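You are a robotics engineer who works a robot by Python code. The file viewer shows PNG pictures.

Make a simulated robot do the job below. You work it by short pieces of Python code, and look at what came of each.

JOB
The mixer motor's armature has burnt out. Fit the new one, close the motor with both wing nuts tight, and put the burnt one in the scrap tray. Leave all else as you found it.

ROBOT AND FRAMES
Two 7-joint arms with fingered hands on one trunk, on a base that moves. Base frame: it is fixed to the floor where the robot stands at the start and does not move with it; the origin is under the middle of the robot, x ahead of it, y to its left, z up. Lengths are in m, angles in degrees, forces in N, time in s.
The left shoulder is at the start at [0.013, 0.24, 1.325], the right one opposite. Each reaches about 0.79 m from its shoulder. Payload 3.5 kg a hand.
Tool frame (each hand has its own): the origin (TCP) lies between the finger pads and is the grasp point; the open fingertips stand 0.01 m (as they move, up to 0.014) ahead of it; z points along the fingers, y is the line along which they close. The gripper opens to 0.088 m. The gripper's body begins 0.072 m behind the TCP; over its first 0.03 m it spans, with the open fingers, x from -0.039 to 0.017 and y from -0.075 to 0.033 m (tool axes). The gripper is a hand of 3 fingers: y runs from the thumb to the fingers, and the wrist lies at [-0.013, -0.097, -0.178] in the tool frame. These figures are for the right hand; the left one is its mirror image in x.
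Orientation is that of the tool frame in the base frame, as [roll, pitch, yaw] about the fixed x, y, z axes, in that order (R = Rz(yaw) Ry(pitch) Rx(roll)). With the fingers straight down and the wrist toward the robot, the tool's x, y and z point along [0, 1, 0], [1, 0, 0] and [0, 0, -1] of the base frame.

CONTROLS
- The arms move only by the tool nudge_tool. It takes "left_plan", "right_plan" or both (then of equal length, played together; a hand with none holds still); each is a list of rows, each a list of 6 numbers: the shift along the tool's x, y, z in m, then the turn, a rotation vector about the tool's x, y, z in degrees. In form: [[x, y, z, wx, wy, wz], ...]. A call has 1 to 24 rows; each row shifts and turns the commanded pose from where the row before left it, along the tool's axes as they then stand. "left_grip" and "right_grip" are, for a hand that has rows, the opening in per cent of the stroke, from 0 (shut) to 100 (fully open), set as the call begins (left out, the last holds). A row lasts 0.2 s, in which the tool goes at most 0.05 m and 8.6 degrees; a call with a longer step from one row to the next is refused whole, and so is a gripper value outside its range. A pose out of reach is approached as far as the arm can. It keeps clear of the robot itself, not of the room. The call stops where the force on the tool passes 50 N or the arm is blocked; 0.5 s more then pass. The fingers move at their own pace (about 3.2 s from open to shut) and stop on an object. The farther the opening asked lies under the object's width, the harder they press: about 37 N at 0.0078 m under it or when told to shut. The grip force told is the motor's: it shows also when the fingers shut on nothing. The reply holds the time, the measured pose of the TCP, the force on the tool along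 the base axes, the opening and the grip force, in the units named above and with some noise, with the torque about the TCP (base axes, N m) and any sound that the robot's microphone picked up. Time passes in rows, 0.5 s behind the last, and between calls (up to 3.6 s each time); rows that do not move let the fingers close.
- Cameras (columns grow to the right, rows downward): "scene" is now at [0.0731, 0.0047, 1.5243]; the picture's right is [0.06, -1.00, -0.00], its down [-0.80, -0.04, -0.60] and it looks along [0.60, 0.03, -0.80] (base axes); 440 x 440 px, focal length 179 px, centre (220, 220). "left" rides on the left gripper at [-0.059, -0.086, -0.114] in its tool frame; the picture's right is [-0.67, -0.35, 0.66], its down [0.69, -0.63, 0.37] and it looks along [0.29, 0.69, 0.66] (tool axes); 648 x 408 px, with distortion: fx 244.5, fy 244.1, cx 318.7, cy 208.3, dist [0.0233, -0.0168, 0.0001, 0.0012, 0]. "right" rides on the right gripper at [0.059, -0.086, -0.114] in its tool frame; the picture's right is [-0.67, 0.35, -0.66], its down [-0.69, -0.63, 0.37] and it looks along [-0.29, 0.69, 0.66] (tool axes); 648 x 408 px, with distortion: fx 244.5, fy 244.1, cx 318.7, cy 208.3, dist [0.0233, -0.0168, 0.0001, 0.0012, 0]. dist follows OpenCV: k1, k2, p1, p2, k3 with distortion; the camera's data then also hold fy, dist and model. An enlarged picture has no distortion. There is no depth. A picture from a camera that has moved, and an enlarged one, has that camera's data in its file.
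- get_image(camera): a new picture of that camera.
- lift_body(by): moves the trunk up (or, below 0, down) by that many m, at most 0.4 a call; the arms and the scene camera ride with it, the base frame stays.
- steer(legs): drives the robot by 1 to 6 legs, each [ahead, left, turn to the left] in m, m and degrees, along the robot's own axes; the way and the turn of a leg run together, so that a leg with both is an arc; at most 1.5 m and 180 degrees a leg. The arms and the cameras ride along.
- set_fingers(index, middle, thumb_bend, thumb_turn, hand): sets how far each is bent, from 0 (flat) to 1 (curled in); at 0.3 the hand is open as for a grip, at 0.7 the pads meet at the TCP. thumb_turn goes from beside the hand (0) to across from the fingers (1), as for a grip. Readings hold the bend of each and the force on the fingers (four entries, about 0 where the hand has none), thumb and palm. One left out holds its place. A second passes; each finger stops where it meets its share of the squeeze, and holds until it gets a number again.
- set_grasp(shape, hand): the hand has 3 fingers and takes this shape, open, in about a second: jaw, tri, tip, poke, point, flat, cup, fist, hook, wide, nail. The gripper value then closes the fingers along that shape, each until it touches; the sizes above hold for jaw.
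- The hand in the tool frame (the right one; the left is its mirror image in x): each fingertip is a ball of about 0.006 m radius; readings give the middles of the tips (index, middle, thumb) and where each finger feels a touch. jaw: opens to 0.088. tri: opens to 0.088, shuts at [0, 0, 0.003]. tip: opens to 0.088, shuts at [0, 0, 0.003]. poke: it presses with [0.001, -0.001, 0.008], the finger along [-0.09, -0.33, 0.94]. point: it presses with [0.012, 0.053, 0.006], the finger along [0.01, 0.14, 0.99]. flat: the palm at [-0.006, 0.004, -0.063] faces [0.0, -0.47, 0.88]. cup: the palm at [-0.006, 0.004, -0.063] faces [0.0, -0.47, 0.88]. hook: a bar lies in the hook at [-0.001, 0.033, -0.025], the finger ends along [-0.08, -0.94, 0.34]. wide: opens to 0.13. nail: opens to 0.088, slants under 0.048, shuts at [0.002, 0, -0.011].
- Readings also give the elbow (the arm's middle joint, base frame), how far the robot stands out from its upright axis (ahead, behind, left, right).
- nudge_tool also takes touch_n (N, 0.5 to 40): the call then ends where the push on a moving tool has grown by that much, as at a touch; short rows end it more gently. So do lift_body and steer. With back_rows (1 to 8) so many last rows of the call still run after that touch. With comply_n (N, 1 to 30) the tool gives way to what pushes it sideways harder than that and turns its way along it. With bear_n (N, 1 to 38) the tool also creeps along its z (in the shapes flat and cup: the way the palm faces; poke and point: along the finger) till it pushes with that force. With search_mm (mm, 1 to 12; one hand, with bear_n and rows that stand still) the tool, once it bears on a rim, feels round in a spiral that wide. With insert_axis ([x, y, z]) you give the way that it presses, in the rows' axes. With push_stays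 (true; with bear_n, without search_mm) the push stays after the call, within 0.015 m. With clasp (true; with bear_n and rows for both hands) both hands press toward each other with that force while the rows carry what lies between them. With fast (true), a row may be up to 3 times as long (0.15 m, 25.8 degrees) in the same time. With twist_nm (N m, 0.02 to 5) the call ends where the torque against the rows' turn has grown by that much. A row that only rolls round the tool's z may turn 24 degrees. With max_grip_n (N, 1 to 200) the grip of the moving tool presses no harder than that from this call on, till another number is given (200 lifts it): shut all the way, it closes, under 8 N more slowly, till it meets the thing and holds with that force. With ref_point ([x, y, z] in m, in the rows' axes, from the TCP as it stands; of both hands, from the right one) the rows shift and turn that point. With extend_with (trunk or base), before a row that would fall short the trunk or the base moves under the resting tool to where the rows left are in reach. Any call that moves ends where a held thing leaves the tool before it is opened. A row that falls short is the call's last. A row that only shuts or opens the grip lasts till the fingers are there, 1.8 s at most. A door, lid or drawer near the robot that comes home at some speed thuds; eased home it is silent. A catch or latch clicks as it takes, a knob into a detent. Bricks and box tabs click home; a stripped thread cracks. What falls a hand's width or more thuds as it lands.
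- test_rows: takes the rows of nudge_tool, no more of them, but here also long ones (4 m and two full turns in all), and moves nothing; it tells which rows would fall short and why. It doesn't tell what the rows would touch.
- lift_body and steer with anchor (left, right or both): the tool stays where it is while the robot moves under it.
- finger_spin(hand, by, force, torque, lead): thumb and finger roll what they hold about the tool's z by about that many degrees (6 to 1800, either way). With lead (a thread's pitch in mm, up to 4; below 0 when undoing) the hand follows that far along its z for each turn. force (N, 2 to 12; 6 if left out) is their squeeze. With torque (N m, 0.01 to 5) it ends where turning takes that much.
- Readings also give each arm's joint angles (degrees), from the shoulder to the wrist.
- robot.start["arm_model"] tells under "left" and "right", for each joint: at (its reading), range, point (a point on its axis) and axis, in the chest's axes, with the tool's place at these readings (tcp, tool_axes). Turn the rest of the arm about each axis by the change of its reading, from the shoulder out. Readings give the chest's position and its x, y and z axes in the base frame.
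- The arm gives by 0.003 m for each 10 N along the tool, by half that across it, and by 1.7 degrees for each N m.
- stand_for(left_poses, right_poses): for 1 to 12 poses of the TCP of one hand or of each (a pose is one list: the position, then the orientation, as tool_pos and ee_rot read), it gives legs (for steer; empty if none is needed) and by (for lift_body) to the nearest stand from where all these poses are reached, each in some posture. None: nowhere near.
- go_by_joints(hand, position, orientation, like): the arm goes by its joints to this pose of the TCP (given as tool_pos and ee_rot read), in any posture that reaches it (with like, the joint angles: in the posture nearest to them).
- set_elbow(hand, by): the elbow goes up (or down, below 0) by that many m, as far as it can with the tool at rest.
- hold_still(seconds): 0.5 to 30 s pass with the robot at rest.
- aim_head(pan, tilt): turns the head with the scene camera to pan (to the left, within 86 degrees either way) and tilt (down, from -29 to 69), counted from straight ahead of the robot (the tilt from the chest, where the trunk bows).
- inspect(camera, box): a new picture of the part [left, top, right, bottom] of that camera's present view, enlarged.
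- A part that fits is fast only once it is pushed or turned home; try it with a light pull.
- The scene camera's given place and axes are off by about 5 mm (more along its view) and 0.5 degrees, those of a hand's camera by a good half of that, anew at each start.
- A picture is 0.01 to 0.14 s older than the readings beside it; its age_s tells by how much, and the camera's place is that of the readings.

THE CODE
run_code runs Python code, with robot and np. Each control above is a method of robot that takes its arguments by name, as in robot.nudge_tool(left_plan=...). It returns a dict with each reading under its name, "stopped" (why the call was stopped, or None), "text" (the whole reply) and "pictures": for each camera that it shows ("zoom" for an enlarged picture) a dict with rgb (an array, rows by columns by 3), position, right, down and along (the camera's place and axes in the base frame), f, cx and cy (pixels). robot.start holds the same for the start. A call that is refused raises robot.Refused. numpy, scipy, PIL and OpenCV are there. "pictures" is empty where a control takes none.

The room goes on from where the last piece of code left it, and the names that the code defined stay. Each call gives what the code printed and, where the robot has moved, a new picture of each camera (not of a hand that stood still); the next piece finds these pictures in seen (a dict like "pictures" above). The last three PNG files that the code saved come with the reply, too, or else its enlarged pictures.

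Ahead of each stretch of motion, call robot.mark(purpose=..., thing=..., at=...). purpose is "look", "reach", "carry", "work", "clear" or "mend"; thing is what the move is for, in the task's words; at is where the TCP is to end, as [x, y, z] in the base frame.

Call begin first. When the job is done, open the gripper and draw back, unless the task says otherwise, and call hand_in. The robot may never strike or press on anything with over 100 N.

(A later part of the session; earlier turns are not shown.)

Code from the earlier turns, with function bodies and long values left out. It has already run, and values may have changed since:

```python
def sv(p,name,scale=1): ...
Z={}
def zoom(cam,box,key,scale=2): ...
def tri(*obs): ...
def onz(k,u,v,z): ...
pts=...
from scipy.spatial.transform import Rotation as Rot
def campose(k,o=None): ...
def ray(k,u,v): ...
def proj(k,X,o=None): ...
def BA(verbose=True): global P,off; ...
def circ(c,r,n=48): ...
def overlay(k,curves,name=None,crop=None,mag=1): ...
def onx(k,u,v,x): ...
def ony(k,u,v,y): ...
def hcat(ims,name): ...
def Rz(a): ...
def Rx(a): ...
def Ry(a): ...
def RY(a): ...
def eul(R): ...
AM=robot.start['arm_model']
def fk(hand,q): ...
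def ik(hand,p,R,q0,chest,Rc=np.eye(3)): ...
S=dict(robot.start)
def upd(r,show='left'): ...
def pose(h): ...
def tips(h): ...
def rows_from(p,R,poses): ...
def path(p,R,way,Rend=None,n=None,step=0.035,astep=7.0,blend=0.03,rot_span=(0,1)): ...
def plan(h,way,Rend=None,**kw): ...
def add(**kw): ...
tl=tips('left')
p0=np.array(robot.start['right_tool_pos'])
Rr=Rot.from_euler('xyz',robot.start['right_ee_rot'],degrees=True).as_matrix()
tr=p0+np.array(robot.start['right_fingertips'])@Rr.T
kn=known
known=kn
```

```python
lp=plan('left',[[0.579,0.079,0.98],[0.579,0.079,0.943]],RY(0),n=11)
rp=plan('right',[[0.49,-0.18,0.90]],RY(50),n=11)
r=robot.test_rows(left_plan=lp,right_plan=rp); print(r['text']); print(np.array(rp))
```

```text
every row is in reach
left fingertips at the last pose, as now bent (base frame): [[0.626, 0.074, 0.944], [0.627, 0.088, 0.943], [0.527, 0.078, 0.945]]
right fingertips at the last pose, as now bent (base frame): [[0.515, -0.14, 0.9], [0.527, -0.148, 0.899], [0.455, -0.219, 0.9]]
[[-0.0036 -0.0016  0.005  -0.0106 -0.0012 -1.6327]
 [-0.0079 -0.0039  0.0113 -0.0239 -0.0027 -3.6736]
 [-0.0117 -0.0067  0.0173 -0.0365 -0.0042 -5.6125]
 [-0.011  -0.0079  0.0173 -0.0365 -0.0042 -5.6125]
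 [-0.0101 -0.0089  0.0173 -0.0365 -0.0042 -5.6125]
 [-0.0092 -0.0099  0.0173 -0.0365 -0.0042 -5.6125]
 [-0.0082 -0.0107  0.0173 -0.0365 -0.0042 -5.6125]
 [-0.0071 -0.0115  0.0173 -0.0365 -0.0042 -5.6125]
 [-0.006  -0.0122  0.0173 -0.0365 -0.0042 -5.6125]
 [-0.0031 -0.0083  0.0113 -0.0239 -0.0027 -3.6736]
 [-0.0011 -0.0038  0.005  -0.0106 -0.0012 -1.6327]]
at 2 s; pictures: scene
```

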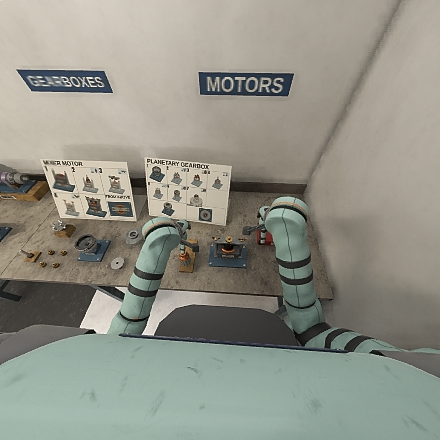

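```python
robot.mark(purpose='reach',thing='left wing nut',at=[0.579,0.079,0.917])
r=upd(robot.nudge_tool(left_plan=lp,right_plan=rp,left_grip=25),'both'); print(r['right_elbow'],r['left_elbow'],r['stands out'],r['chest position'],r['left_joint angles'])
cnt=[10]
def fullproj(cam,X):
    p=robot.get_image(camera=cam)['pictures'][cam]; Z[cam[0]+'_']=dict(p,scale=1); return proj(cam[0]+'_',X),p
def look(cam,X,half=0.04,scale=2):
    uv,p=fullproj(cam,X); d=(np.array(X)-p['position'])@p['along']; h=half*p['f']/d
    H,W=p['rgb'].shape[:2]; w=h*W/H
    uv=np.array([np.clip(uv[0],w,W-w),np.clip(uv[1],h,H-h)])
    cnt[0]+=1; key=cam[0]+str(cnt[0]); zoom(cam,[float(v) for v in(uv[0]-w,uv[1]-h,uv[0]+w,uv[1]+h)],key,scale); return key
def ball(k,c,r=0.006):
    d=np.array(c)-campose(k)[0]; d/=np.linalg.norm(d); a=np.cross(d,[0,0,1]); a/=np.linalg.norm(a); b=np.cross(d,a); t=np.linspace(0,2*np.pi,40)
    return np.array(c)+r*(np.outer(np.cos(t),a)+np.outer(np.sin(t),b))
ks=[look(c,[0.579,0.075,0.925],0.045) for c in('left','right','scene')]
for k in ks:
    overlay(k,[ball(k,t) for t in tips('left')]+[circ(P['studL'],.002),circ(P['shaft'],.003)],k+'.png'); print(k,proj(k,P['studL']),proj(k,P['shaft']))
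```

```text
t 4.1 stopped: stopped in row 6 (right hand): the arm was blocked; the commanded pose is now the measured one
  left {'tool_pos': [0.5458, 0.1403, 0.9832], 'ee_rot': [-179.8, 0.1, 90.1], 'force': [0.4, 0.2, 0.5], 'torque': [0.01, 0.01, 0.03], 'opening': 0.0105, 'grip_force': 32.4, 'finger forces': [0.0, 0.0, 0.0, 0.1, 0.0, 0.1], 'fingertips': [[-0.006, -0.0018, -0.0036], [0.0089, 0.004, -0.0013], [-0.0007, 0.0126, -0.0102]]}
  right {'tool_pos': [0.5214, -0.1033, 1.007], 'ee_rot': [179.5, -1.0, 107.5], 'force': [0.0, 0.6, -1.0], 'torque': [0.02, 0.0, 0.0], 'opening': 0.0876, 'grip_force': 0.0, 'finger forces': [0.1, 0.1, 0.0, 0.0, 0.1, 0.0], 'fingertips': [[0.0046, 0.0492, 0.0023], [-0.0089, 0.0501, 0.003], [0.0005, -0.05, 0.0007]]}
  extra {"left joints allow a turn about the tool's z of": [310.0, -30.0], "right joints allow a turn about the tool's z of": [50.0, -300.0], 'the right forearm leant on something, up to 97 N': '', 'hardest press of base, trunk or arm so far': '74 N', 'stops so far': 1, 'stopped in row 6 (right hand)': 'the arm was blocked; the commanded pose is now the measured one'}
[0.2241, -0.2838, 1.0392] [0.2349, 0.2938, 1.0343] [0.442, 0.262, 0.332, 0.379] [0.1206, 0.0311, 1.3233] [10.1, 7.9, -26.8, 118.8, 28.8, -111.2, 65.9]
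l11 [635.7302 469.4291] [998.1179  93.8915]
r12 [596.0066 395.1347] [885.8205 767.5606]
s13 [392.6654 462.9939] [815.9063 458.4724]
at 5 s; hardest press of base, trunk or arm so far: 74 N; pictures: scene, right, left, l11.png, r12.png, s13.png
```

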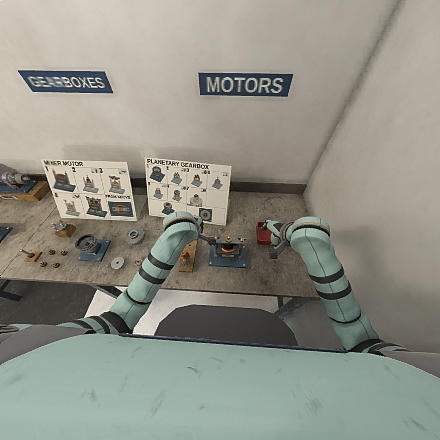

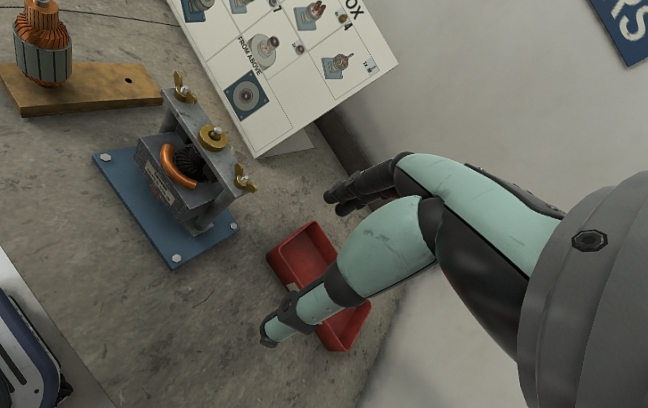

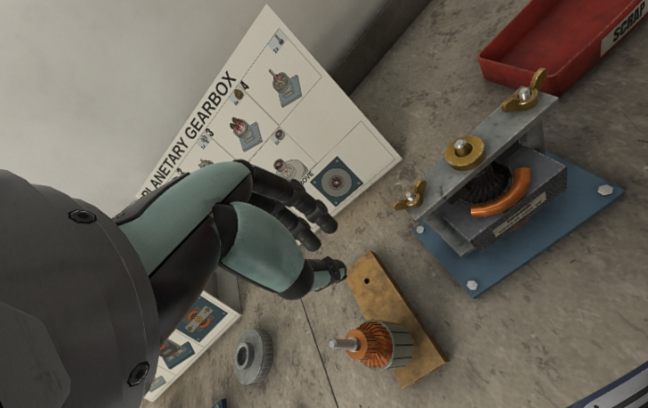

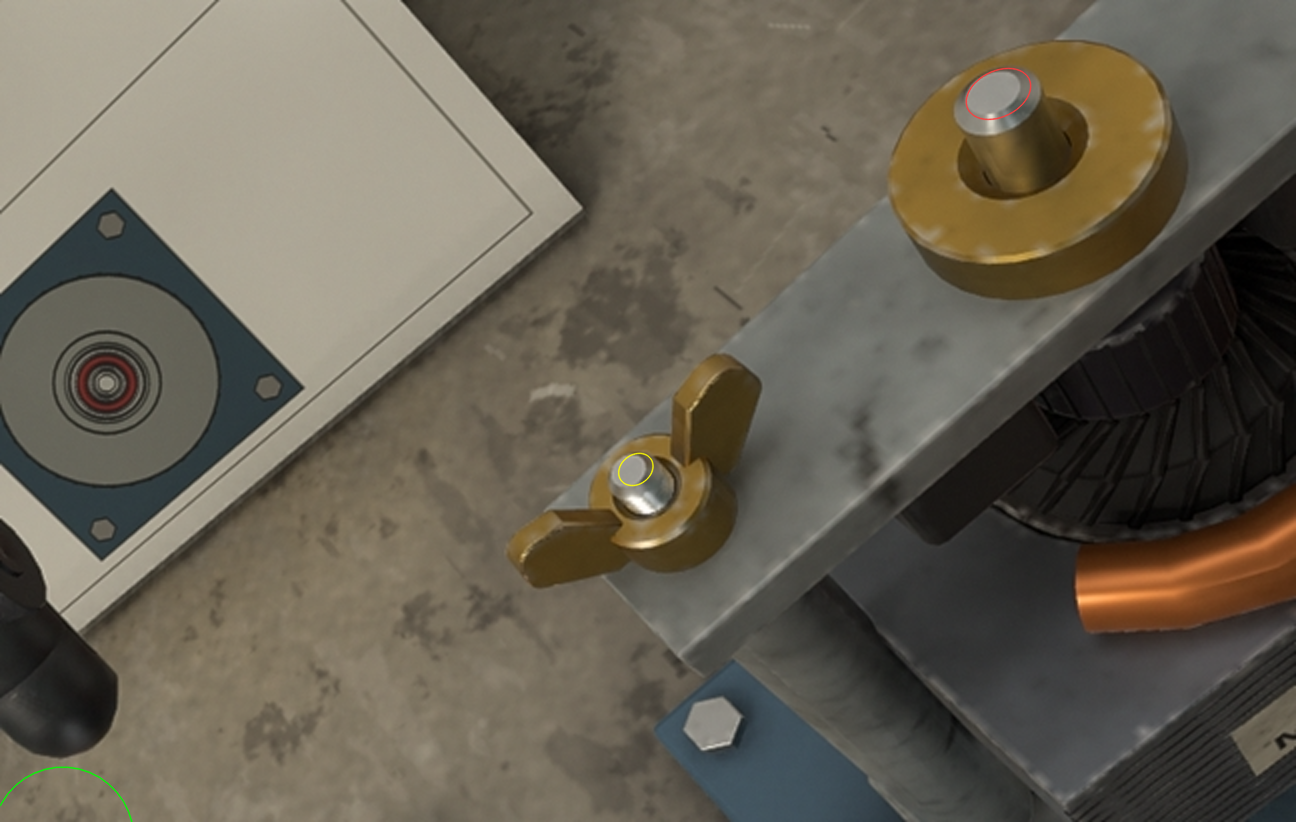

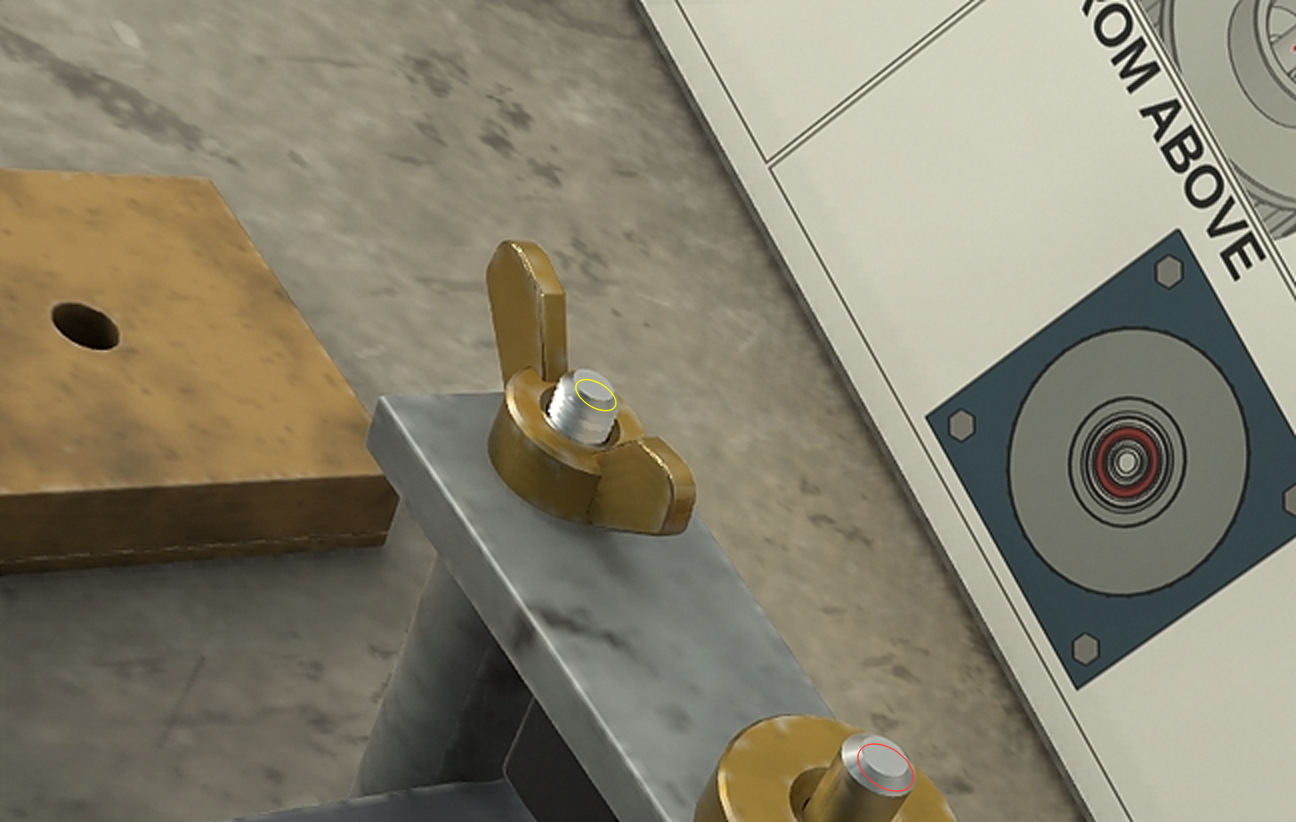

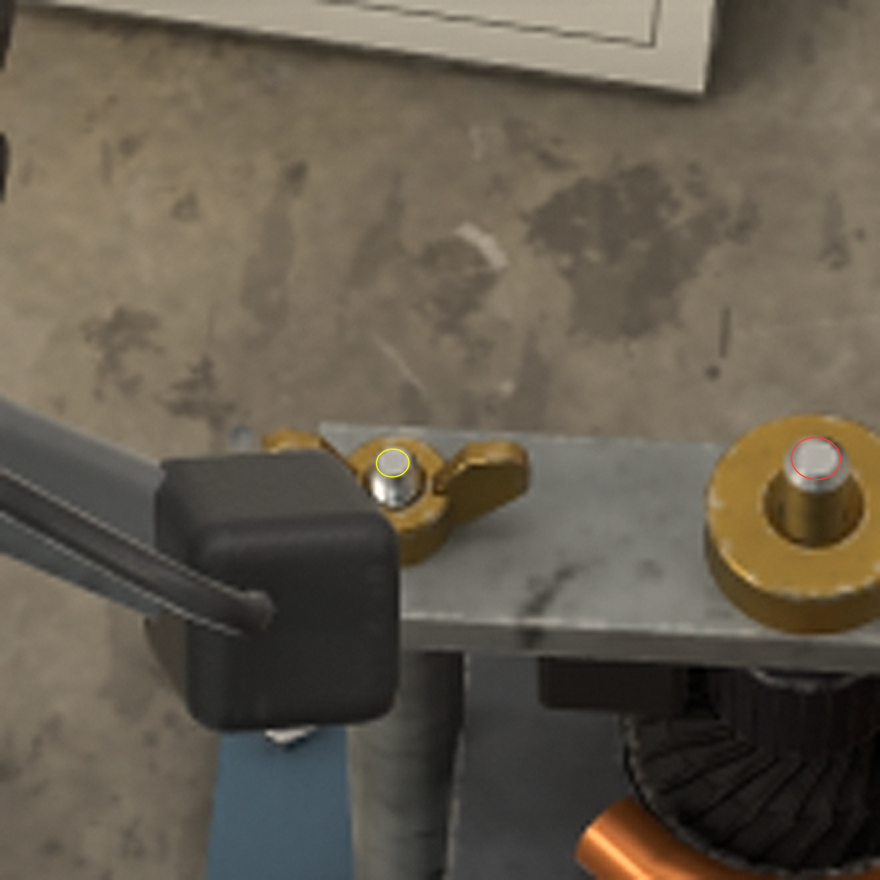

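```python
print(r['text'])
g=robot.get_image(camera='left'); print(g['text']); print([k for k in g])
```

```text
time_s: 4.1
left_tool_pos: [0.5458, 0.1403, 0.9832]
left_ee_rot: [-179.8, 0.1, 90.1]
left_force: [0.4, 0.2, 0.5]
left_torque: [0.01, 0.01, 0.03]
left_opening: 0.0105
left_grip_force: 32.4
left_shape: jaw
left_bend: [0.75, 0.72, 0.73, 1.0]
left_finger forces: [0.0, 0.0, 0.0, 0.1, 0.0, 0.1]
left_fingertips: [[-0.006, -0.0018, -0.0036], [0.0089, 0.004, -0.0013], [-0.0007, 0.0126, -0.0102]]
left_joint angles: [10.1, 7.9, -26.8, 118.8, 28.8, -111.2, 65.9]
left_elbow: [0.2349, 0.2938, 1.0343]
right_tool_pos: [0.5214, -0.1033, 1.007]
right_ee_rot: [179.5, -1.0, 107.5]
right_force: [0.0, 0.6, -1.0]
right_torque: [0.02, 0.0, 0.0]
right_opening: 0.0876
right_grip_force: 0.0
right_shape: jaw
right_bend: [0.3, 0.3, 0.3, 0.97]
right_finger forces: [0.1, 0.1, 0.0, 0.0, 0.1, 0.0]
right_fingertips: [[0.0046, 0.0492, 0.0023], [-0.0089, 0.0501, 0.003], [0.0005, -0.05, 0.0007]]
right_joint angles: [7.2, 16.4, -20.8, 128.0, 47.2, -109.1, 50.1]
right_elbow: [0.2241, -0.2838, 1.0392]
left joints allow a turn about the tool's z of: [310.0, -30.0]
right joints allow a turn about the tool's z of: [50.0, -300.0]
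the right forearm leant on something, up to 97 N
trunk travel left (down, up): [-0.398, 0.057]
robot x, y, heading: [0.1483, 0.0305, 0.1]
stands out: [0.442, 0.262, 0.332, 0.379]
chest position: [0.1206, 0.0311, 1.3233]
chest axes: [[0.9999, 0.0019, -0.0108], [-0.0019, 1.0, -0.0008], [0.0108, 0.0008, 0.9999]]
head pan, tilt: [3.3, 52.4]
hardest press of base, trunk or arm so far: 74 N
stops so far: 1
stopped in row 6 (right hand): the arm was blocked; the commanded pose is now the measured one
taken
['stopped', 'text', 'taken', 'pictures']
at 5 s; hardest press of base, trunk or arm so far: 74 N; pictures: none, as the robot has not moved
```

```python
def jac(h,q):
    t,R,_=fk(h,q); J=np.zeros((6,7))
    for i in range(7):
        d=np.array(q,float); d[i]+=1e-3; t2,R2,_=fk(h,d)
        J[:,i]=np.r_[t2-t,Rot.from_matrix(R2@R.T).as_rotvec()]/np.radians(1e-3)
    return J
def follow(h,q,poses):
    q=np.array(q,float); out=[]
    for p,R in poses:
        for _ in range(4):
            t,Rc,Jp=fk(h,q); e=np.r_[p-t,Rot.from_matrix(R@Rc.T).as_rotvec()]
            q=q+np.degrees(np.linalg.pinv(jac(h,q))@e)
        out.append(q.copy())
    return out
for h in('left','right'):
    q0=AM[h]['at']; q1=S[h+'_joint angles']; p0,Ra,_=fk(h,q0); p1,Rb,J1=fk(h,q1)
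    qs=follow(h,q0,path(p0,Ra,[p1],Rb,n=10)); print(h,'min-norm',qs[-1].round(1),'actual',q1,fk(h,qs[-1])[2][3],J1[3])
    for q in(q0,q1):
        n=np.linalg.svd(jac(h,q))[2][-1]; print('  null',n)
k=look('left',pose('left')[0],0.05)
```

```text
left min-norm [   6.4   -0.7  -21.5  118.6   22.2 -108.7   55. ] actual [10.1, 7.9, -26.8, 118.8, 28.8, -111.2, 65.9] [ 0.0993  0.2244 -0.295 ] [ 0.1196  0.2659 -0.2897]
  null [ 0.1752  0.5556 -0.2919  0.0117  0.3393 -0.1263  0.6665]
  null [ 0.2439  0.5071 -0.3291  0.0153  0.3831 -0.1106  0.6448]
right min-norm [   5.8   12.4  -18.5  127.9   45.9 -110.3   46.3] actual [7.2, 16.4, -20.8, 128.0, 47.2, -109.1, 50.1] [ 0.0987 -0.2948 -0.2907] [ 0.106 -0.314 -0.285]
  null [ 0.1696  0.4577 -0.2139  0.0111  0.4931 -0.2193  0.6516]
  null [ 0.2246  0.6286 -0.3656  0.0146  0.1932  0.2058  0.5837]
at 5 s; hardest press of base, trunk or arm so far: 74 N; pictures: l14.png
```

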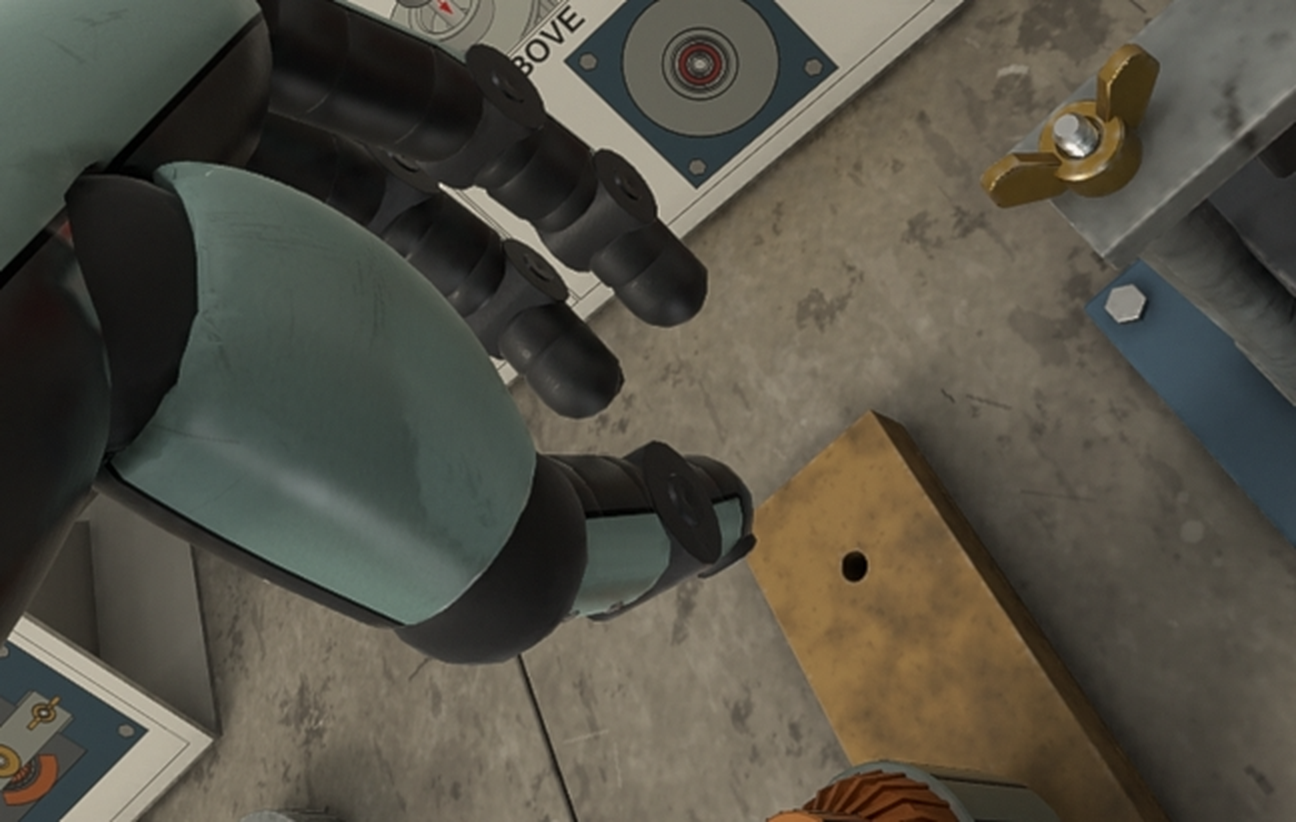

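```python
add(studL=[('l11',633,470),('r12',595,388),('s13',393,462)],shaft=[('l11',993,93),('r12',884,761),('s13',817,458)],cardc=[('l11',106,383),('r12',1127,462)],hole=[('r12',86,326),('l14',854,566)],
    brFL=[('l11',679,655),('r12',380,396)],boltBL=[('l11',710,722)],statFL=[('l11',1066,813)])
robot.mark(purpose='mend',thing='room for the right elbow at the wall',at=[0.521,-0.023,1.007])
r=upd(robot.steer(legs=[[0,0.08,0]],anchor='left'),'both')
def body(): print('  elbows',S['right_elbow'],S['left_elbow'],'base',S['robot x, y, heading'],'right edge y',round(S['robot x, y, heading'][1]-S['stands out'][3],3),'chest',S['chest position'])
body()
ks=[look(c,[0.579,0.028,0.90],0.08) for c in('left','right','scene')]
for k in ks:
    print(k,{n:proj(k,P[n]).round().tolist() for n in ['studL','studR','shaft','brFL','brFR','boltFL','boltFR']})
```

```text
t 7.0 stopped: None
  left {'tool_pos': [0.546, 0.1355, 0.9837], 'ee_rot': [-179.8, 0.0, 90.0], 'force': [0.2, 1.3, -1.1], 'torque': [-0.04, 0.02, 0.03], 'opening': 0.0236, 'grip_force': 0.2, 'finger forces': [0.0, 0.0, 0.1, 0.0, 0.0, 0.1], 'fingertips': [[-0.0051, 0.0168, 0.0027], [0.0088, 0.0172, 0.0034], [-0.0004, -0.0181, 0.0018]]}
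  right {'tool_pos': [0.5211, -0.0268, 1.0068], 'ee_rot': [179.4, -1.2, 107.6], 'force': [0.1, 0.6, 1.0], 'torque': [0.03, -0.01, 0.02], 'opening': 0.0876, 'grip_force': 0.0, 'finger forces': [0.0, 0.0, 0.0, 0.0, 0.1, 0.1], 'fingertips': [[0.0046, 0.0492, 0.0023], [-0.0089, 0.0501, 0.003], [0.0005, -0.05, 0.0007]]}
  extra {'hardest press of base, trunk or arm so far': '74 N', 'stops so far': 1}
  elbows [0.2226, -0.2067, 1.0347] [0.2535, 0.322, 1.0365] base [0.1484, 0.1097, 0.0] right edge y -0.27 chest [0.1212, 0.1072, 1.3239]
l15 {'studL': [399.0, 562.0], 'studR': [857.0, 139.0], 'shaft': [600.0, 351.0], 'brFL': [430.0, 664.0], 'brFR': [995.0, 167.0], 'boltFL': [658.0, 927.0], 'boltFR': [1199.0, 539.0]}
r16 {'studL': [530.0, 124.0], 'studR': [851.0, 602.0], 'shaft': [708.0, 352.0], 'brFL': [403.0, 134.0], 'brFR': [794.0, 709.0], 'boltFL': [51.0, 425.0], 'boltFR': [429.0, 966.0]}
s17 {'studL': [158.0, 372.0], 'studR': [742.0, 400.0], 'shaft': [453.0, 368.0], 'brFL': [95.0, 475.0], 'brFR': [793.0, 508.0], 'boltFL': [-5.0, 930.0], 'boltFR': [741.0, 969.0]}
at 7 s; hardest press of base, trunk or arm so far: 74 N; pictures: scene, right, left, l15.png, r16.png, s17.png
```

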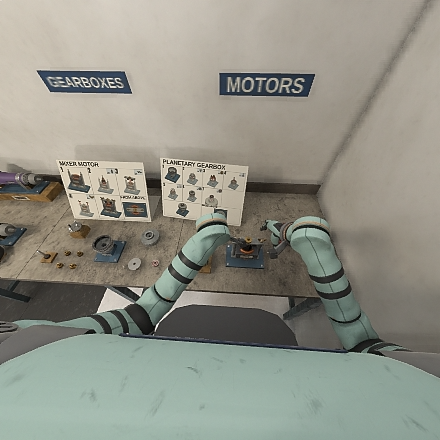

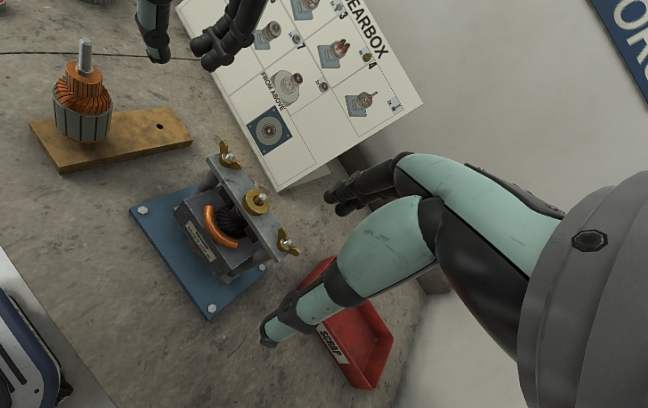

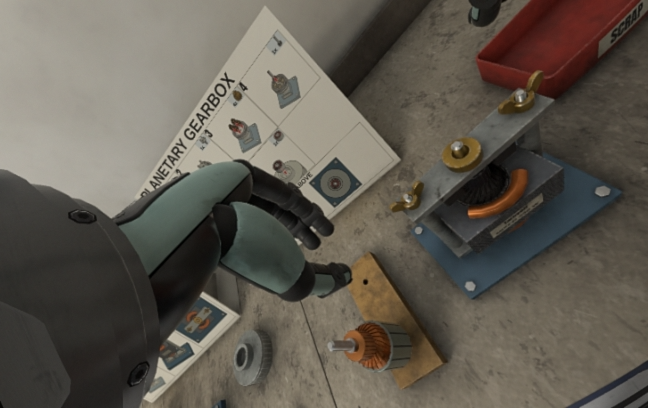

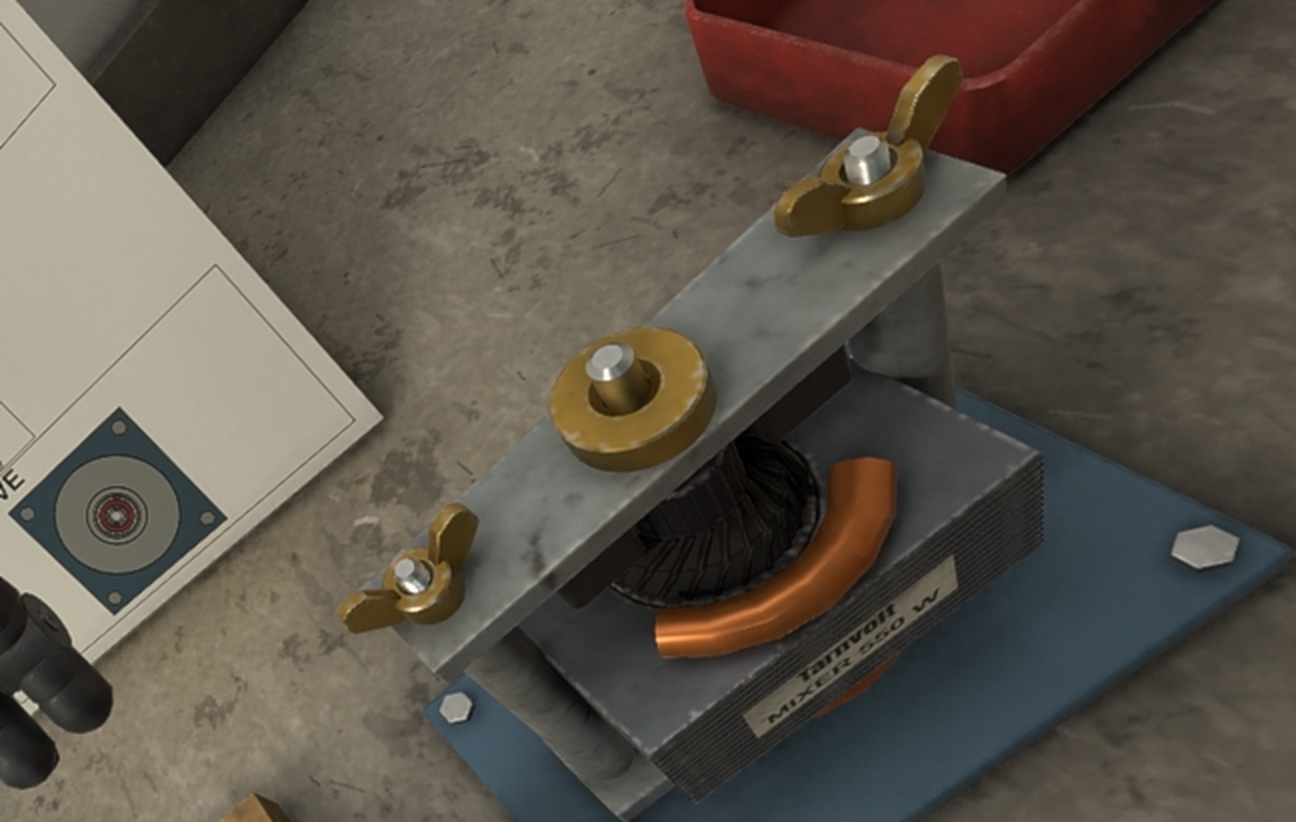

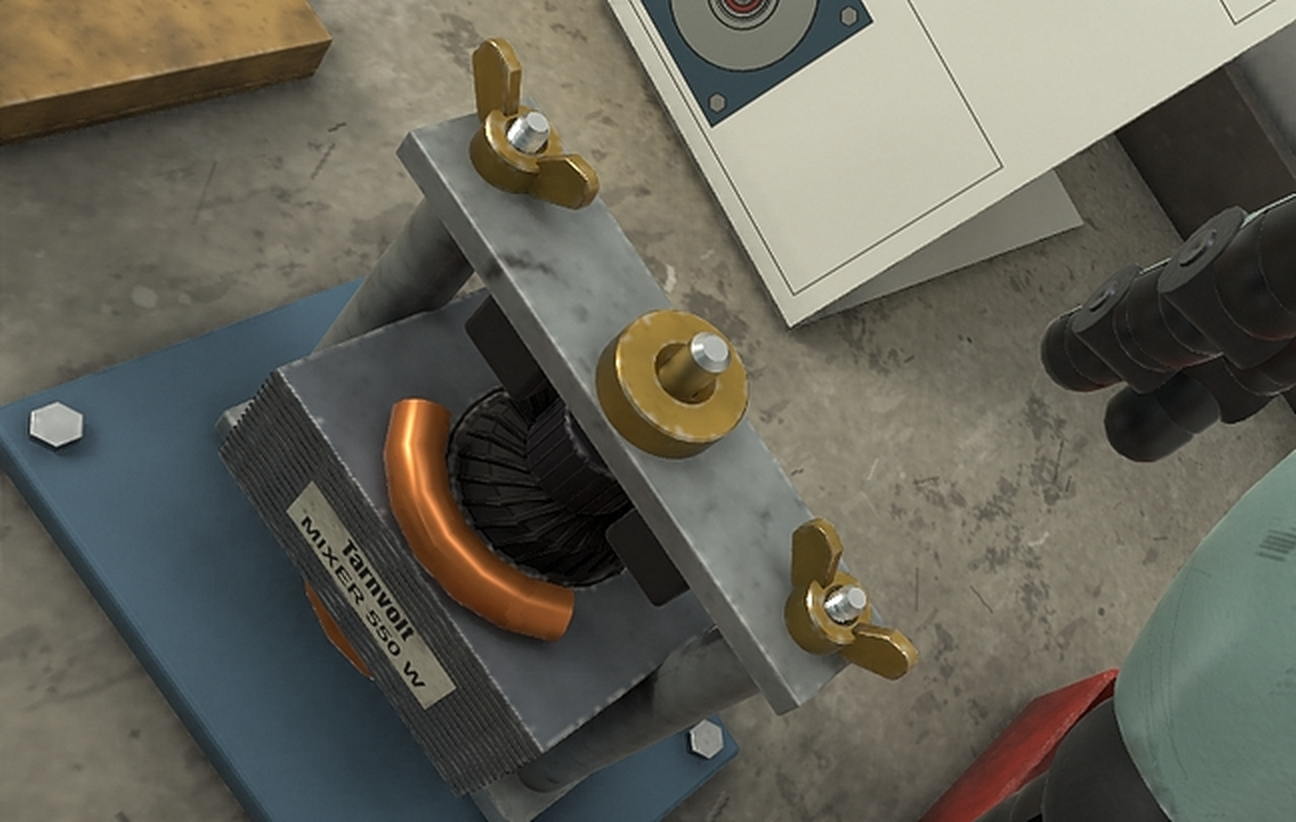

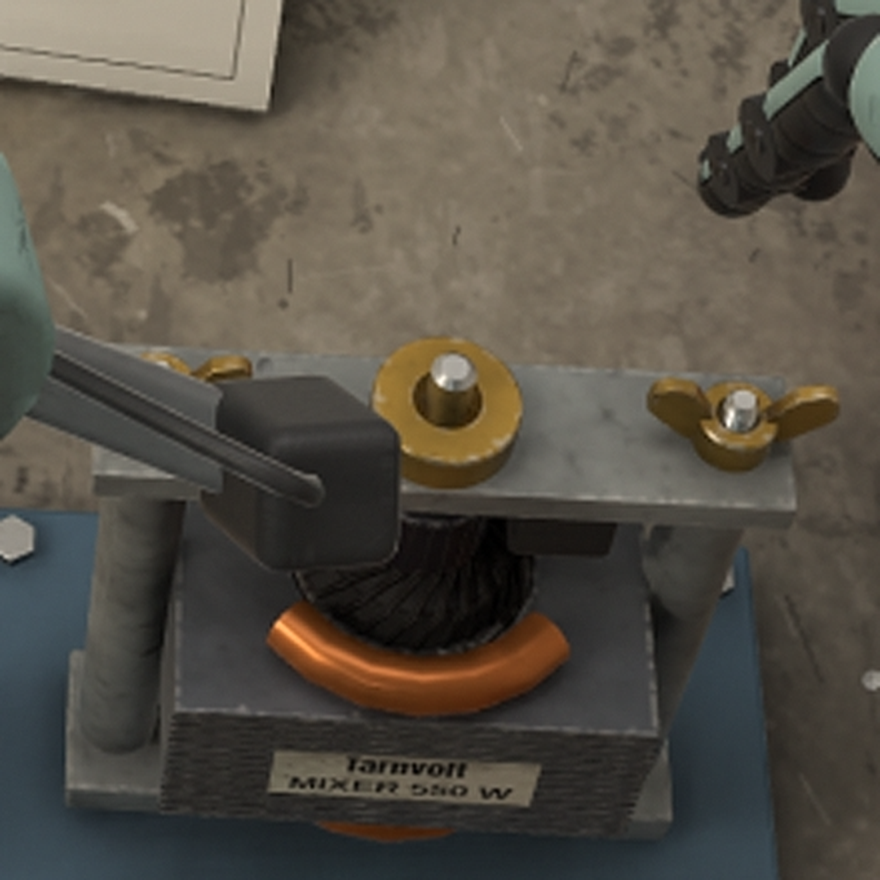

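```python
add(studL=[('l15',406,569),('r16',535,124)],studR=[('l15',865,148),('r16',854,599),('s17',743,400)],shaft=[('l15',609,358),('r16',711,350),('s17',454,367)],
    brFL=[('l15',435,669),('r16',411,130),('s17',93,473)],brFR=[('l15',1006,177),('r16',798,704),('s17',795,509)],boltFL=[('r16',56,424)],boltFR=[('l15',1205,546)],boltBL=[('l15',455,706)],boltBR=[('r16',708,738)],
    statFL=[('l15',649,752),('r16',277,370),('s17',174,708)],statFR=[('l15',1042,452),('r16',545,754),('s17',659,733)],cardc=[('l15',117,516)],cardcorner=[('l15',216,264)])
BA(False); print({n:P[n] for n in('studL','studR','shaft','brFL','hole','newtop')})
def elbow_pred(h,rows):
    q=S[h+'_joint angles']; p,R,J=fk(h,q); e0=J[3]; ps=[]
    for w in rows:
        p=p+R@np.array(w[:3]); R=R@Rot.from_rotvec(np.radians(w[3:])).as_matrix(); ps.append((p,R))
    qs=follow(h,q,ps); C=np.array(S['chest axes']).T
    return np.array([np.array(S[h+'_elbow'])+C@(fk(h,x)[2][3]-e0) for x in qs]),qs[-1]
def go(show=True,check=True,**kw):
    if 'right_plan' in kw:
        e,_=elbow_pred('right',kw['right_plan'])
        assert e[:,1].min()>-0.265,('elbow',e[:,1].min())
    if check:
        t=robot.test_rows(**{k:v for k,v in kw.items() if k.endswith('_plan')})['text']
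        assert t.startswith('every row'),t
    hs=[h for h in('left','right') if h+'_plan' in kw]
    r=robot.nudge_tool(**kw); upd(r,(hs[0] if len(hs)==1 else 'both') if show else None)
    if show: body()
    return r
robot.start.update({'hardest press of base, trunk or arm so far':None,'stops so far':None})
sR=P['studR'].copy()
robot.mark(purpose='reach',thing='right wing nut',at=[float(sR[0]),float(sR[1]+.002),0.917])
r=go(right_plan=plan('right',[[sR[0],sR[1]+.002,0.965],[sR[0],sR[1]+.002,0.940]],RY(0),n=8),right_grip=25)
def look3(X,h,half=0.035,cams=('left','right','scene'),extra=[]):
    ks=[look(c,X,half) for c in cams]
    for k in ks: overlay(k,[ball(k,t) for t in (tips(h) if h else [])]+extra,k+'.png')
    return ks
ks=look3(sR+[0,0,.005],'right',extra=[circ(sR,.002)])
for k in ks: print(k,proj(k,sR),[proj(k,t).round() for t in tips('right')])
```

```text
cost 140.53045376274693
[[-0.6631  9.1731 -6.1771]
 [-2.6449  4.6147  2.8328]
 [ 2.406   0.9159 -6.1982]] [[ 0.1744 -0.6203 -0.1146]
 [ 0.4704 -0.128   0.1714]
 [-0.1777 -0.5511  0.2315]]
{'studL': array([0.5767, 0.0809, 0.9223]), 'studR': array([ 0.5769, -0.0226,  0.9222]), 'shaft': array([0.5774, 0.029 , 0.9274]), 'brFL': array([0.5629, 0.0914, 0.9085]), 'hole': array([0.6108, 0.2096, 0.7822]), 'newtop': array([0.5207, 0.2081, 0.9189])}
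t 9.1 stopped: None
  right {'tool_pos': [0.5782, -0.02, 0.9416], 'ee_rot': [179.9, -0.2, 90.0], 'force': [-0.8, 0.4, -1.2], 'torque': [-0.02, -0.01, -0.02], 'opening': 0.0211, 'grip_force': 0.1, 'finger forces': [0.1, 0.0, 0.0, 0.0, 0.0, 0.0], 'fingertips': [[0.0051, 0.0175, 0.0032], [-0.0082, 0.0173, 0.0032], [0.0003, -0.0178, 0.0031]]}
  extra {"right joints allow a turn about the tool's z of": [40.0, -290.0]}
  elbows [0.2533, -0.1868, 1.0413] [0.2535, 0.322, 1.0365] base [0.1484, 0.1095, 0.0] right edge y -0.253 chest [0.1206, 0.11, 1.3236]
l18 [649.7262 454.8071] [array([372., 347.]), array([498., 226.]), array([776., 411.])]
r19 [612.434  425.1831] [array([751., 154.]), array([853., 256.]), array([625., 525.])]
s20 [431.0479 460.439 ] [array([379., 254.]), array([490., 261.]), array([441., 508.])]
at 9 s; hardest press of base, trunk or arm so far: 74 N; pictures: scene, right, l18.png, r19.png, s20.png
```

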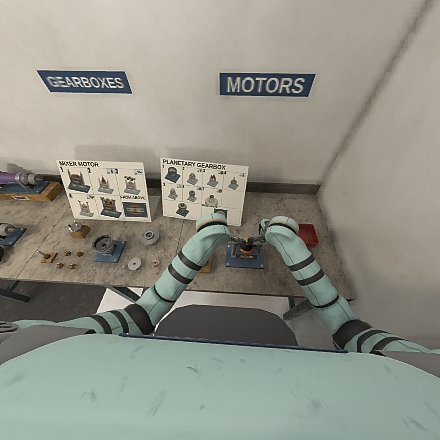

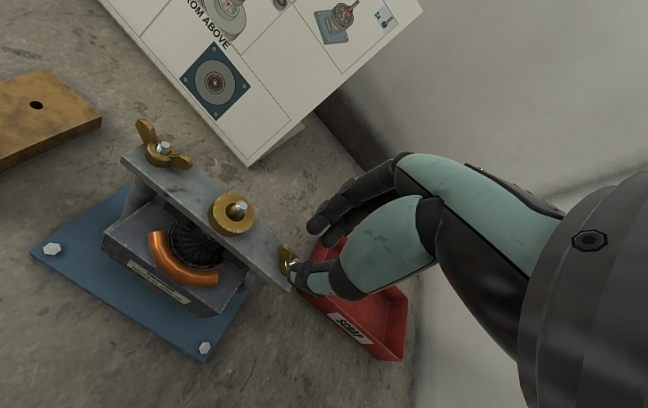

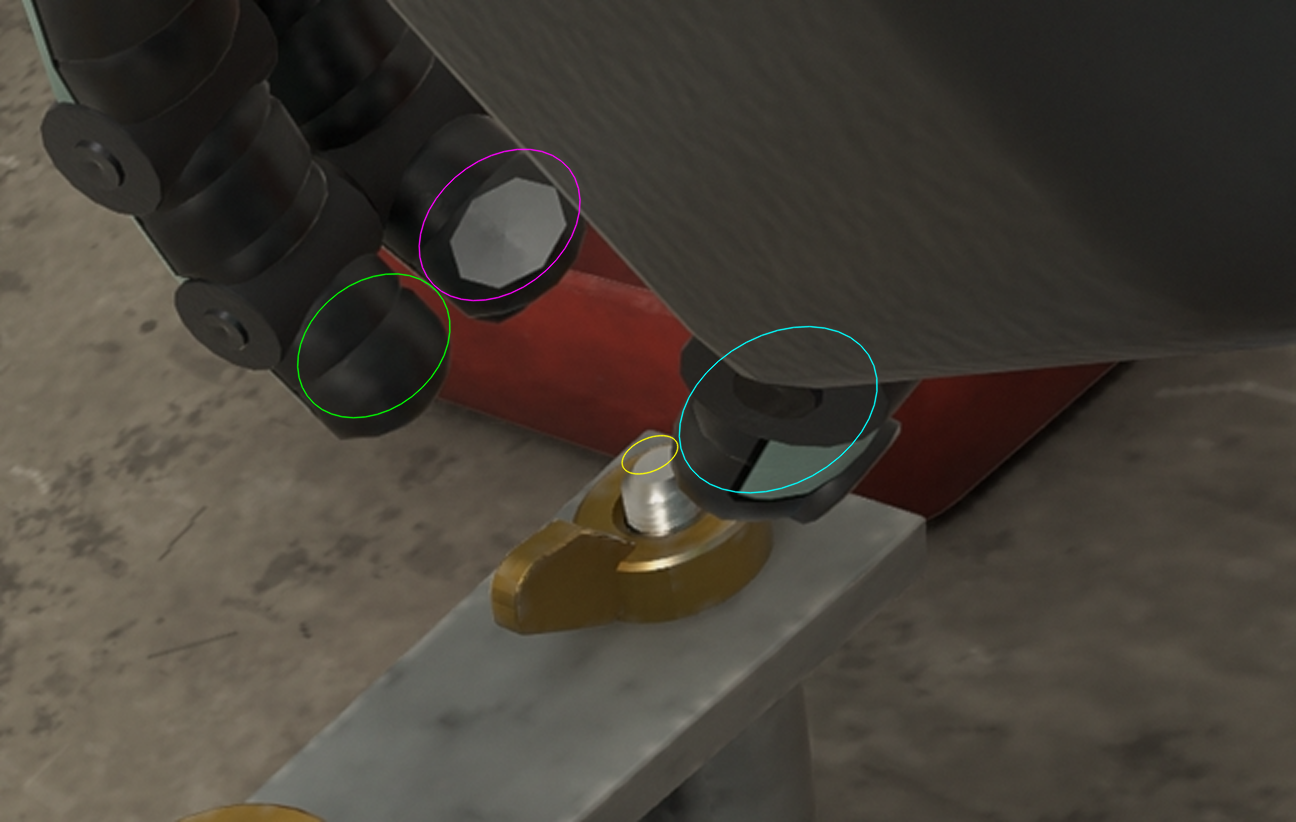

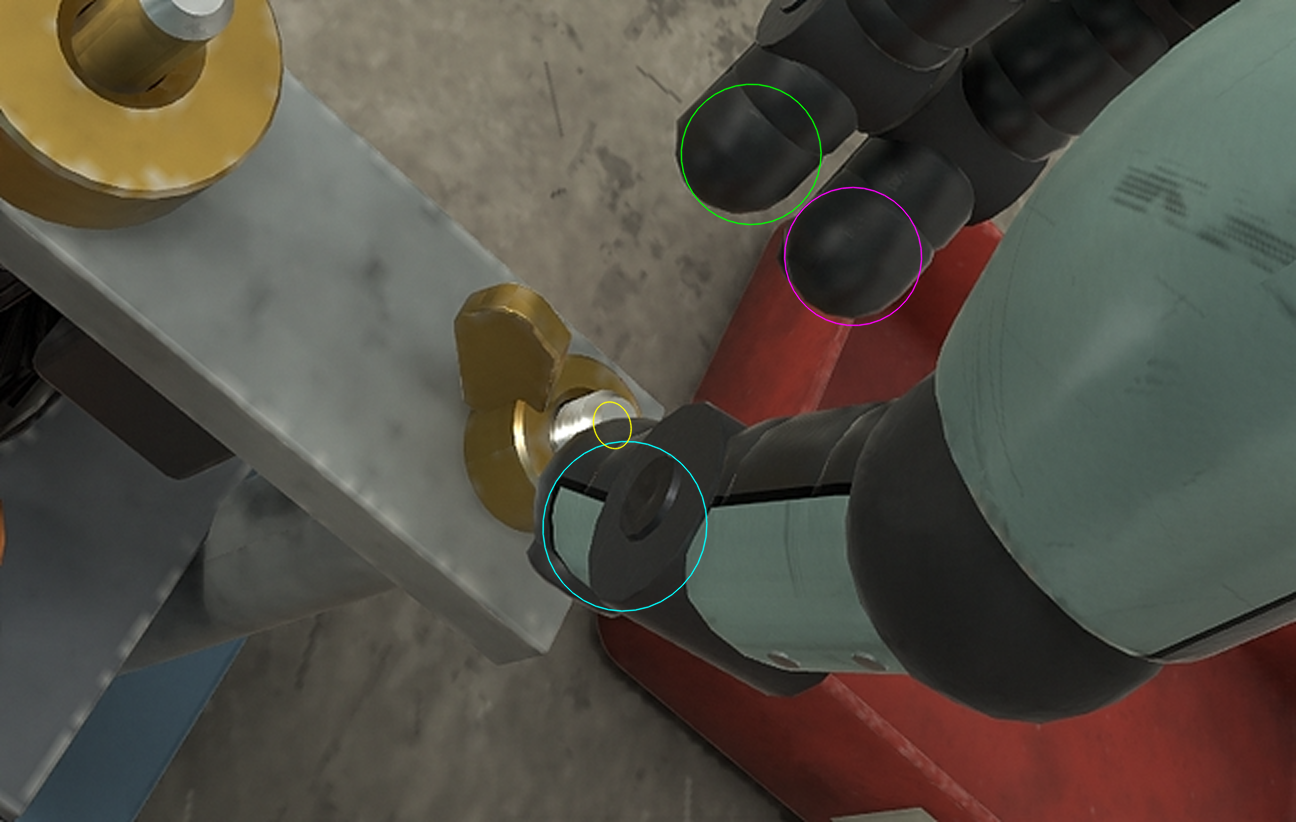

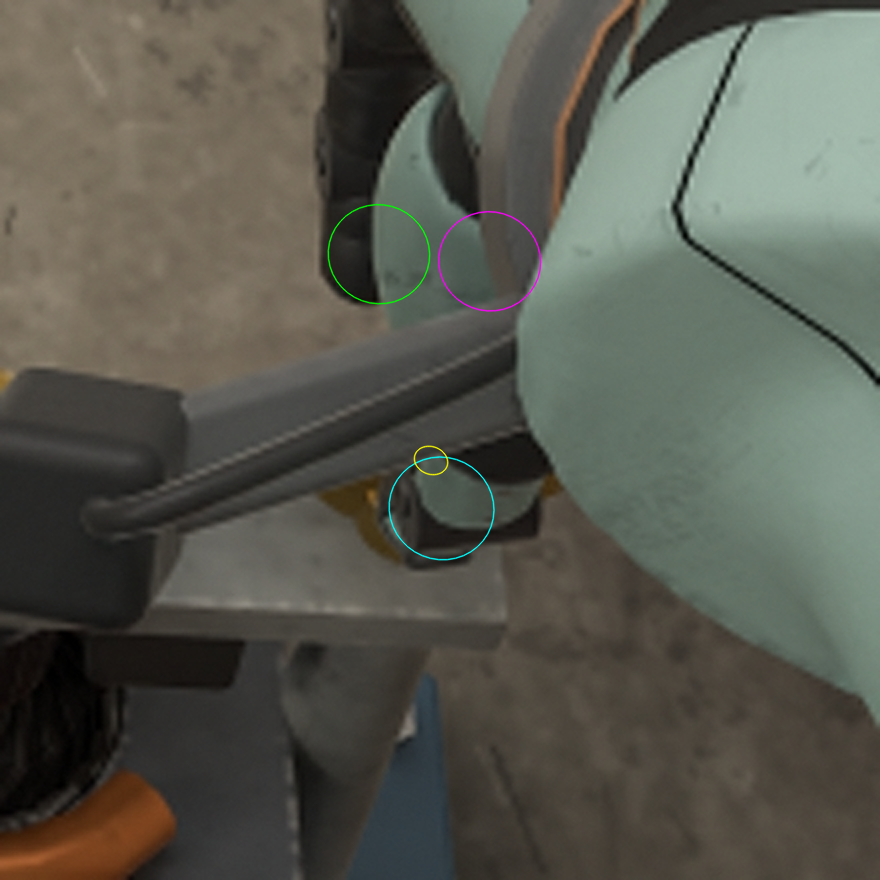

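```python
CT={}
for h in('left','right'):
    p=robot.start['pictures'][h]; Rc=np.array([p['right'],p['down'],p['along']]).T; u,_,vt=np.linalg.svd(Rc); Rc=u@vt
    t=np.array(robot.start[h+'_tool_pos']); R=Rot.from_euler('xyz',robot.start[h+'_ee_rot'],degrees=True).as_matrix()
    CT[h]=(R.T@(p['position']-t),R.T@Rc); print(CT[h][0])
def settled(h):
    p=robot.get_image(camera=h)['pictures'][h]; Rc=np.array([p['right'],p['down'],p['along']]).T; u,_,vt=np.linalg.svd(Rc); Rc=u@vt
    R=Rc@CT[h][1].T; return p['position']-R@CT[h][0],R
for i in range(3):
    for h in('right','left'):
        p,R=settled(h); print(h,p,eul(R),S[h+'_tool_pos'])
p,R=pose('right')
def ontoolx(k,u,v,h,x):
    p,R=pose(h); c,d=ray(k,u,v); c=R.T@(c-p); d=R.T@d; return c+d*(x-c[0])/d[0]
print('thumb DIP',ontoolx('r19',648,495,'right',0.008),'MCP',ontoolx('r19',990,560,'right',0.002),'index DIP',ontoolx('l18',228,326,'right',0.0115),'PIP',ontoolx('l18',97,163,'right',0.0125))
```

```text
[-0.0584 -0.0855 -0.1138]
[ 0.0586 -0.0847 -0.1141]
right [ 0.578  -0.0187  0.9421] [-179.9598   -0.2201   89.907 ] [0.5782, -0.02, 0.9416]
left [0.544  0.1371 0.9827] [-179.6585   -0.0838   90.0262] [0.5458, 0.136, 0.9839]
right [ 0.578  -0.0187  0.9421] [-179.9598   -0.2201   89.907 ] [0.5782, -0.02, 0.9416]
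left [0.544  0.1371 0.9827] [-179.6585   -0.0838   90.0262] [0.5458, 0.136, 0.9839]
right [ 0.578  -0.0187  0.9421] [-179.9598   -0.2201   89.907 ] [0.5782, -0.02, 0.9416]
left [0.544  0.1371 0.9827] [-179.6585   -0.0838   90.0262] [0.5458, 0.136, 0.9839]
thumb DIP [ 0.008  -0.0249 -0.013 ] MCP [ 0.002  -0.0313 -0.0401] index DIP [ 0.0115  0.0258 -0.0041] PIP [ 0.0125  0.0338 -0.0234]
at 9 s; hardest press of base, trunk or arm so far: 74 N; pictures: none, as the robot has not moved
```

```python
hist={'l1':([0.3772,0.1488,0.9847],[-179.7,0,90]),'l5':([0.5238,0.1809,0.9839],[-179.7,-0.1,90]),'l11':([0.5458,0.1403,0.9832],[-179.8,0.1,90.1]),'l14':([0.5458,0.1403,0.9832],[-179.8,0.1,90.1]),'l15':([0.546,0.1355,0.9837],[-179.8,0,90]),'l18':(S['left_tool_pos'],S['left_ee_rot']),
'r1':([0.391,-0.1026,1.0535],[-179.9,0,90]),'r5':([0.5406,-0.0706,1.0536],[-179.7,.1,90.1]),'r12':([0.5214,-0.1033,1.007],[179.5,-1,107.5]),'r16':([0.5211,-0.0268,1.0068],[179.4,-1.2,107.6]),'r19':(S['right_tool_pos'],S['right_ee_rot'])}
for k,(t,e) in hist.items():
    R=Rot.from_euler('xyz',e,degrees=True).as_matrix(); p=Z[k]; print(k,p['position'],R.T@(p['position']-t),R.T@p['along'],p['age_s'])
for c in r['pictures']: print(c,r['pictures'][c]['position'])
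for c in seen: print(c,seen[c]['position'])
print(robot.get_image(camera='left')['pictures']['left']['position'],robot.get_image(camera='right')['pictures']['right']['position'])
```

```text
l1 [0.2923 0.0904 1.0989] [-0.0584 -0.0855 -0.1138] [0.2852 0.6964 0.6586] 0.045
l5 [0.4408 0.1231 1.0987] [-0.0576 -0.0836 -0.1145] [0.2844 0.6935 0.662 ] 0.014
l11 [0.4607 0.0808 1.0984] [-0.0596 -0.0856 -0.1148] [0.2876 0.6959 0.6579] 0.019
l14 [0.4607 0.0808 1.0984] [-0.0596 -0.0856 -0.1148] [0.2876 0.6959 0.6579] 0.019
l15 [0.4595 0.078  1.0967] [-0.0575 -0.0869 -0.1127] [0.2869 0.6946 0.6598] 0.04
l18 [0.4592 0.0785 1.0969] [-0.0577 -0.087  -0.1126] [0.2877 0.6947 0.6594] 0.032
r1 [ 0.3065 -0.044   1.1677] [ 0.0586 -0.0847 -0.1141] [-0.2866  0.6945  0.66  ] 0.034
r5 [ 0.456  -0.0115  1.1657] [ 0.0591 -0.0851 -0.1118] [-0.2852  0.6954  0.6597] 0.036
r12 [ 0.422  -0.0762  1.1209] [ 0.0577 -0.0857 -0.1137] [-0.2804  0.6964  0.6606] 0.041
r16 [0.4226 0.0013 1.1208] [ 0.0589 -0.0842 -0.1137] [-0.2863  0.6941  0.6606] 0.029
r19 [0.4935 0.0396 1.0564] [ 0.06   -0.0845 -0.1147] [-0.2875  0.6923  0.6618] 0.021
scene [0.2197 0.1124 1.5238]
right [0.4935 0.0396 1.0564]
left [0.4592 0.0785 1.0969]
[0.4592 0.0785 1.0969] [0.4935 0.0396 1.0564]
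at 9 s; hardest press of base, trunk or arm so far: 74 N; pictures: none, as the robot has not moved
```

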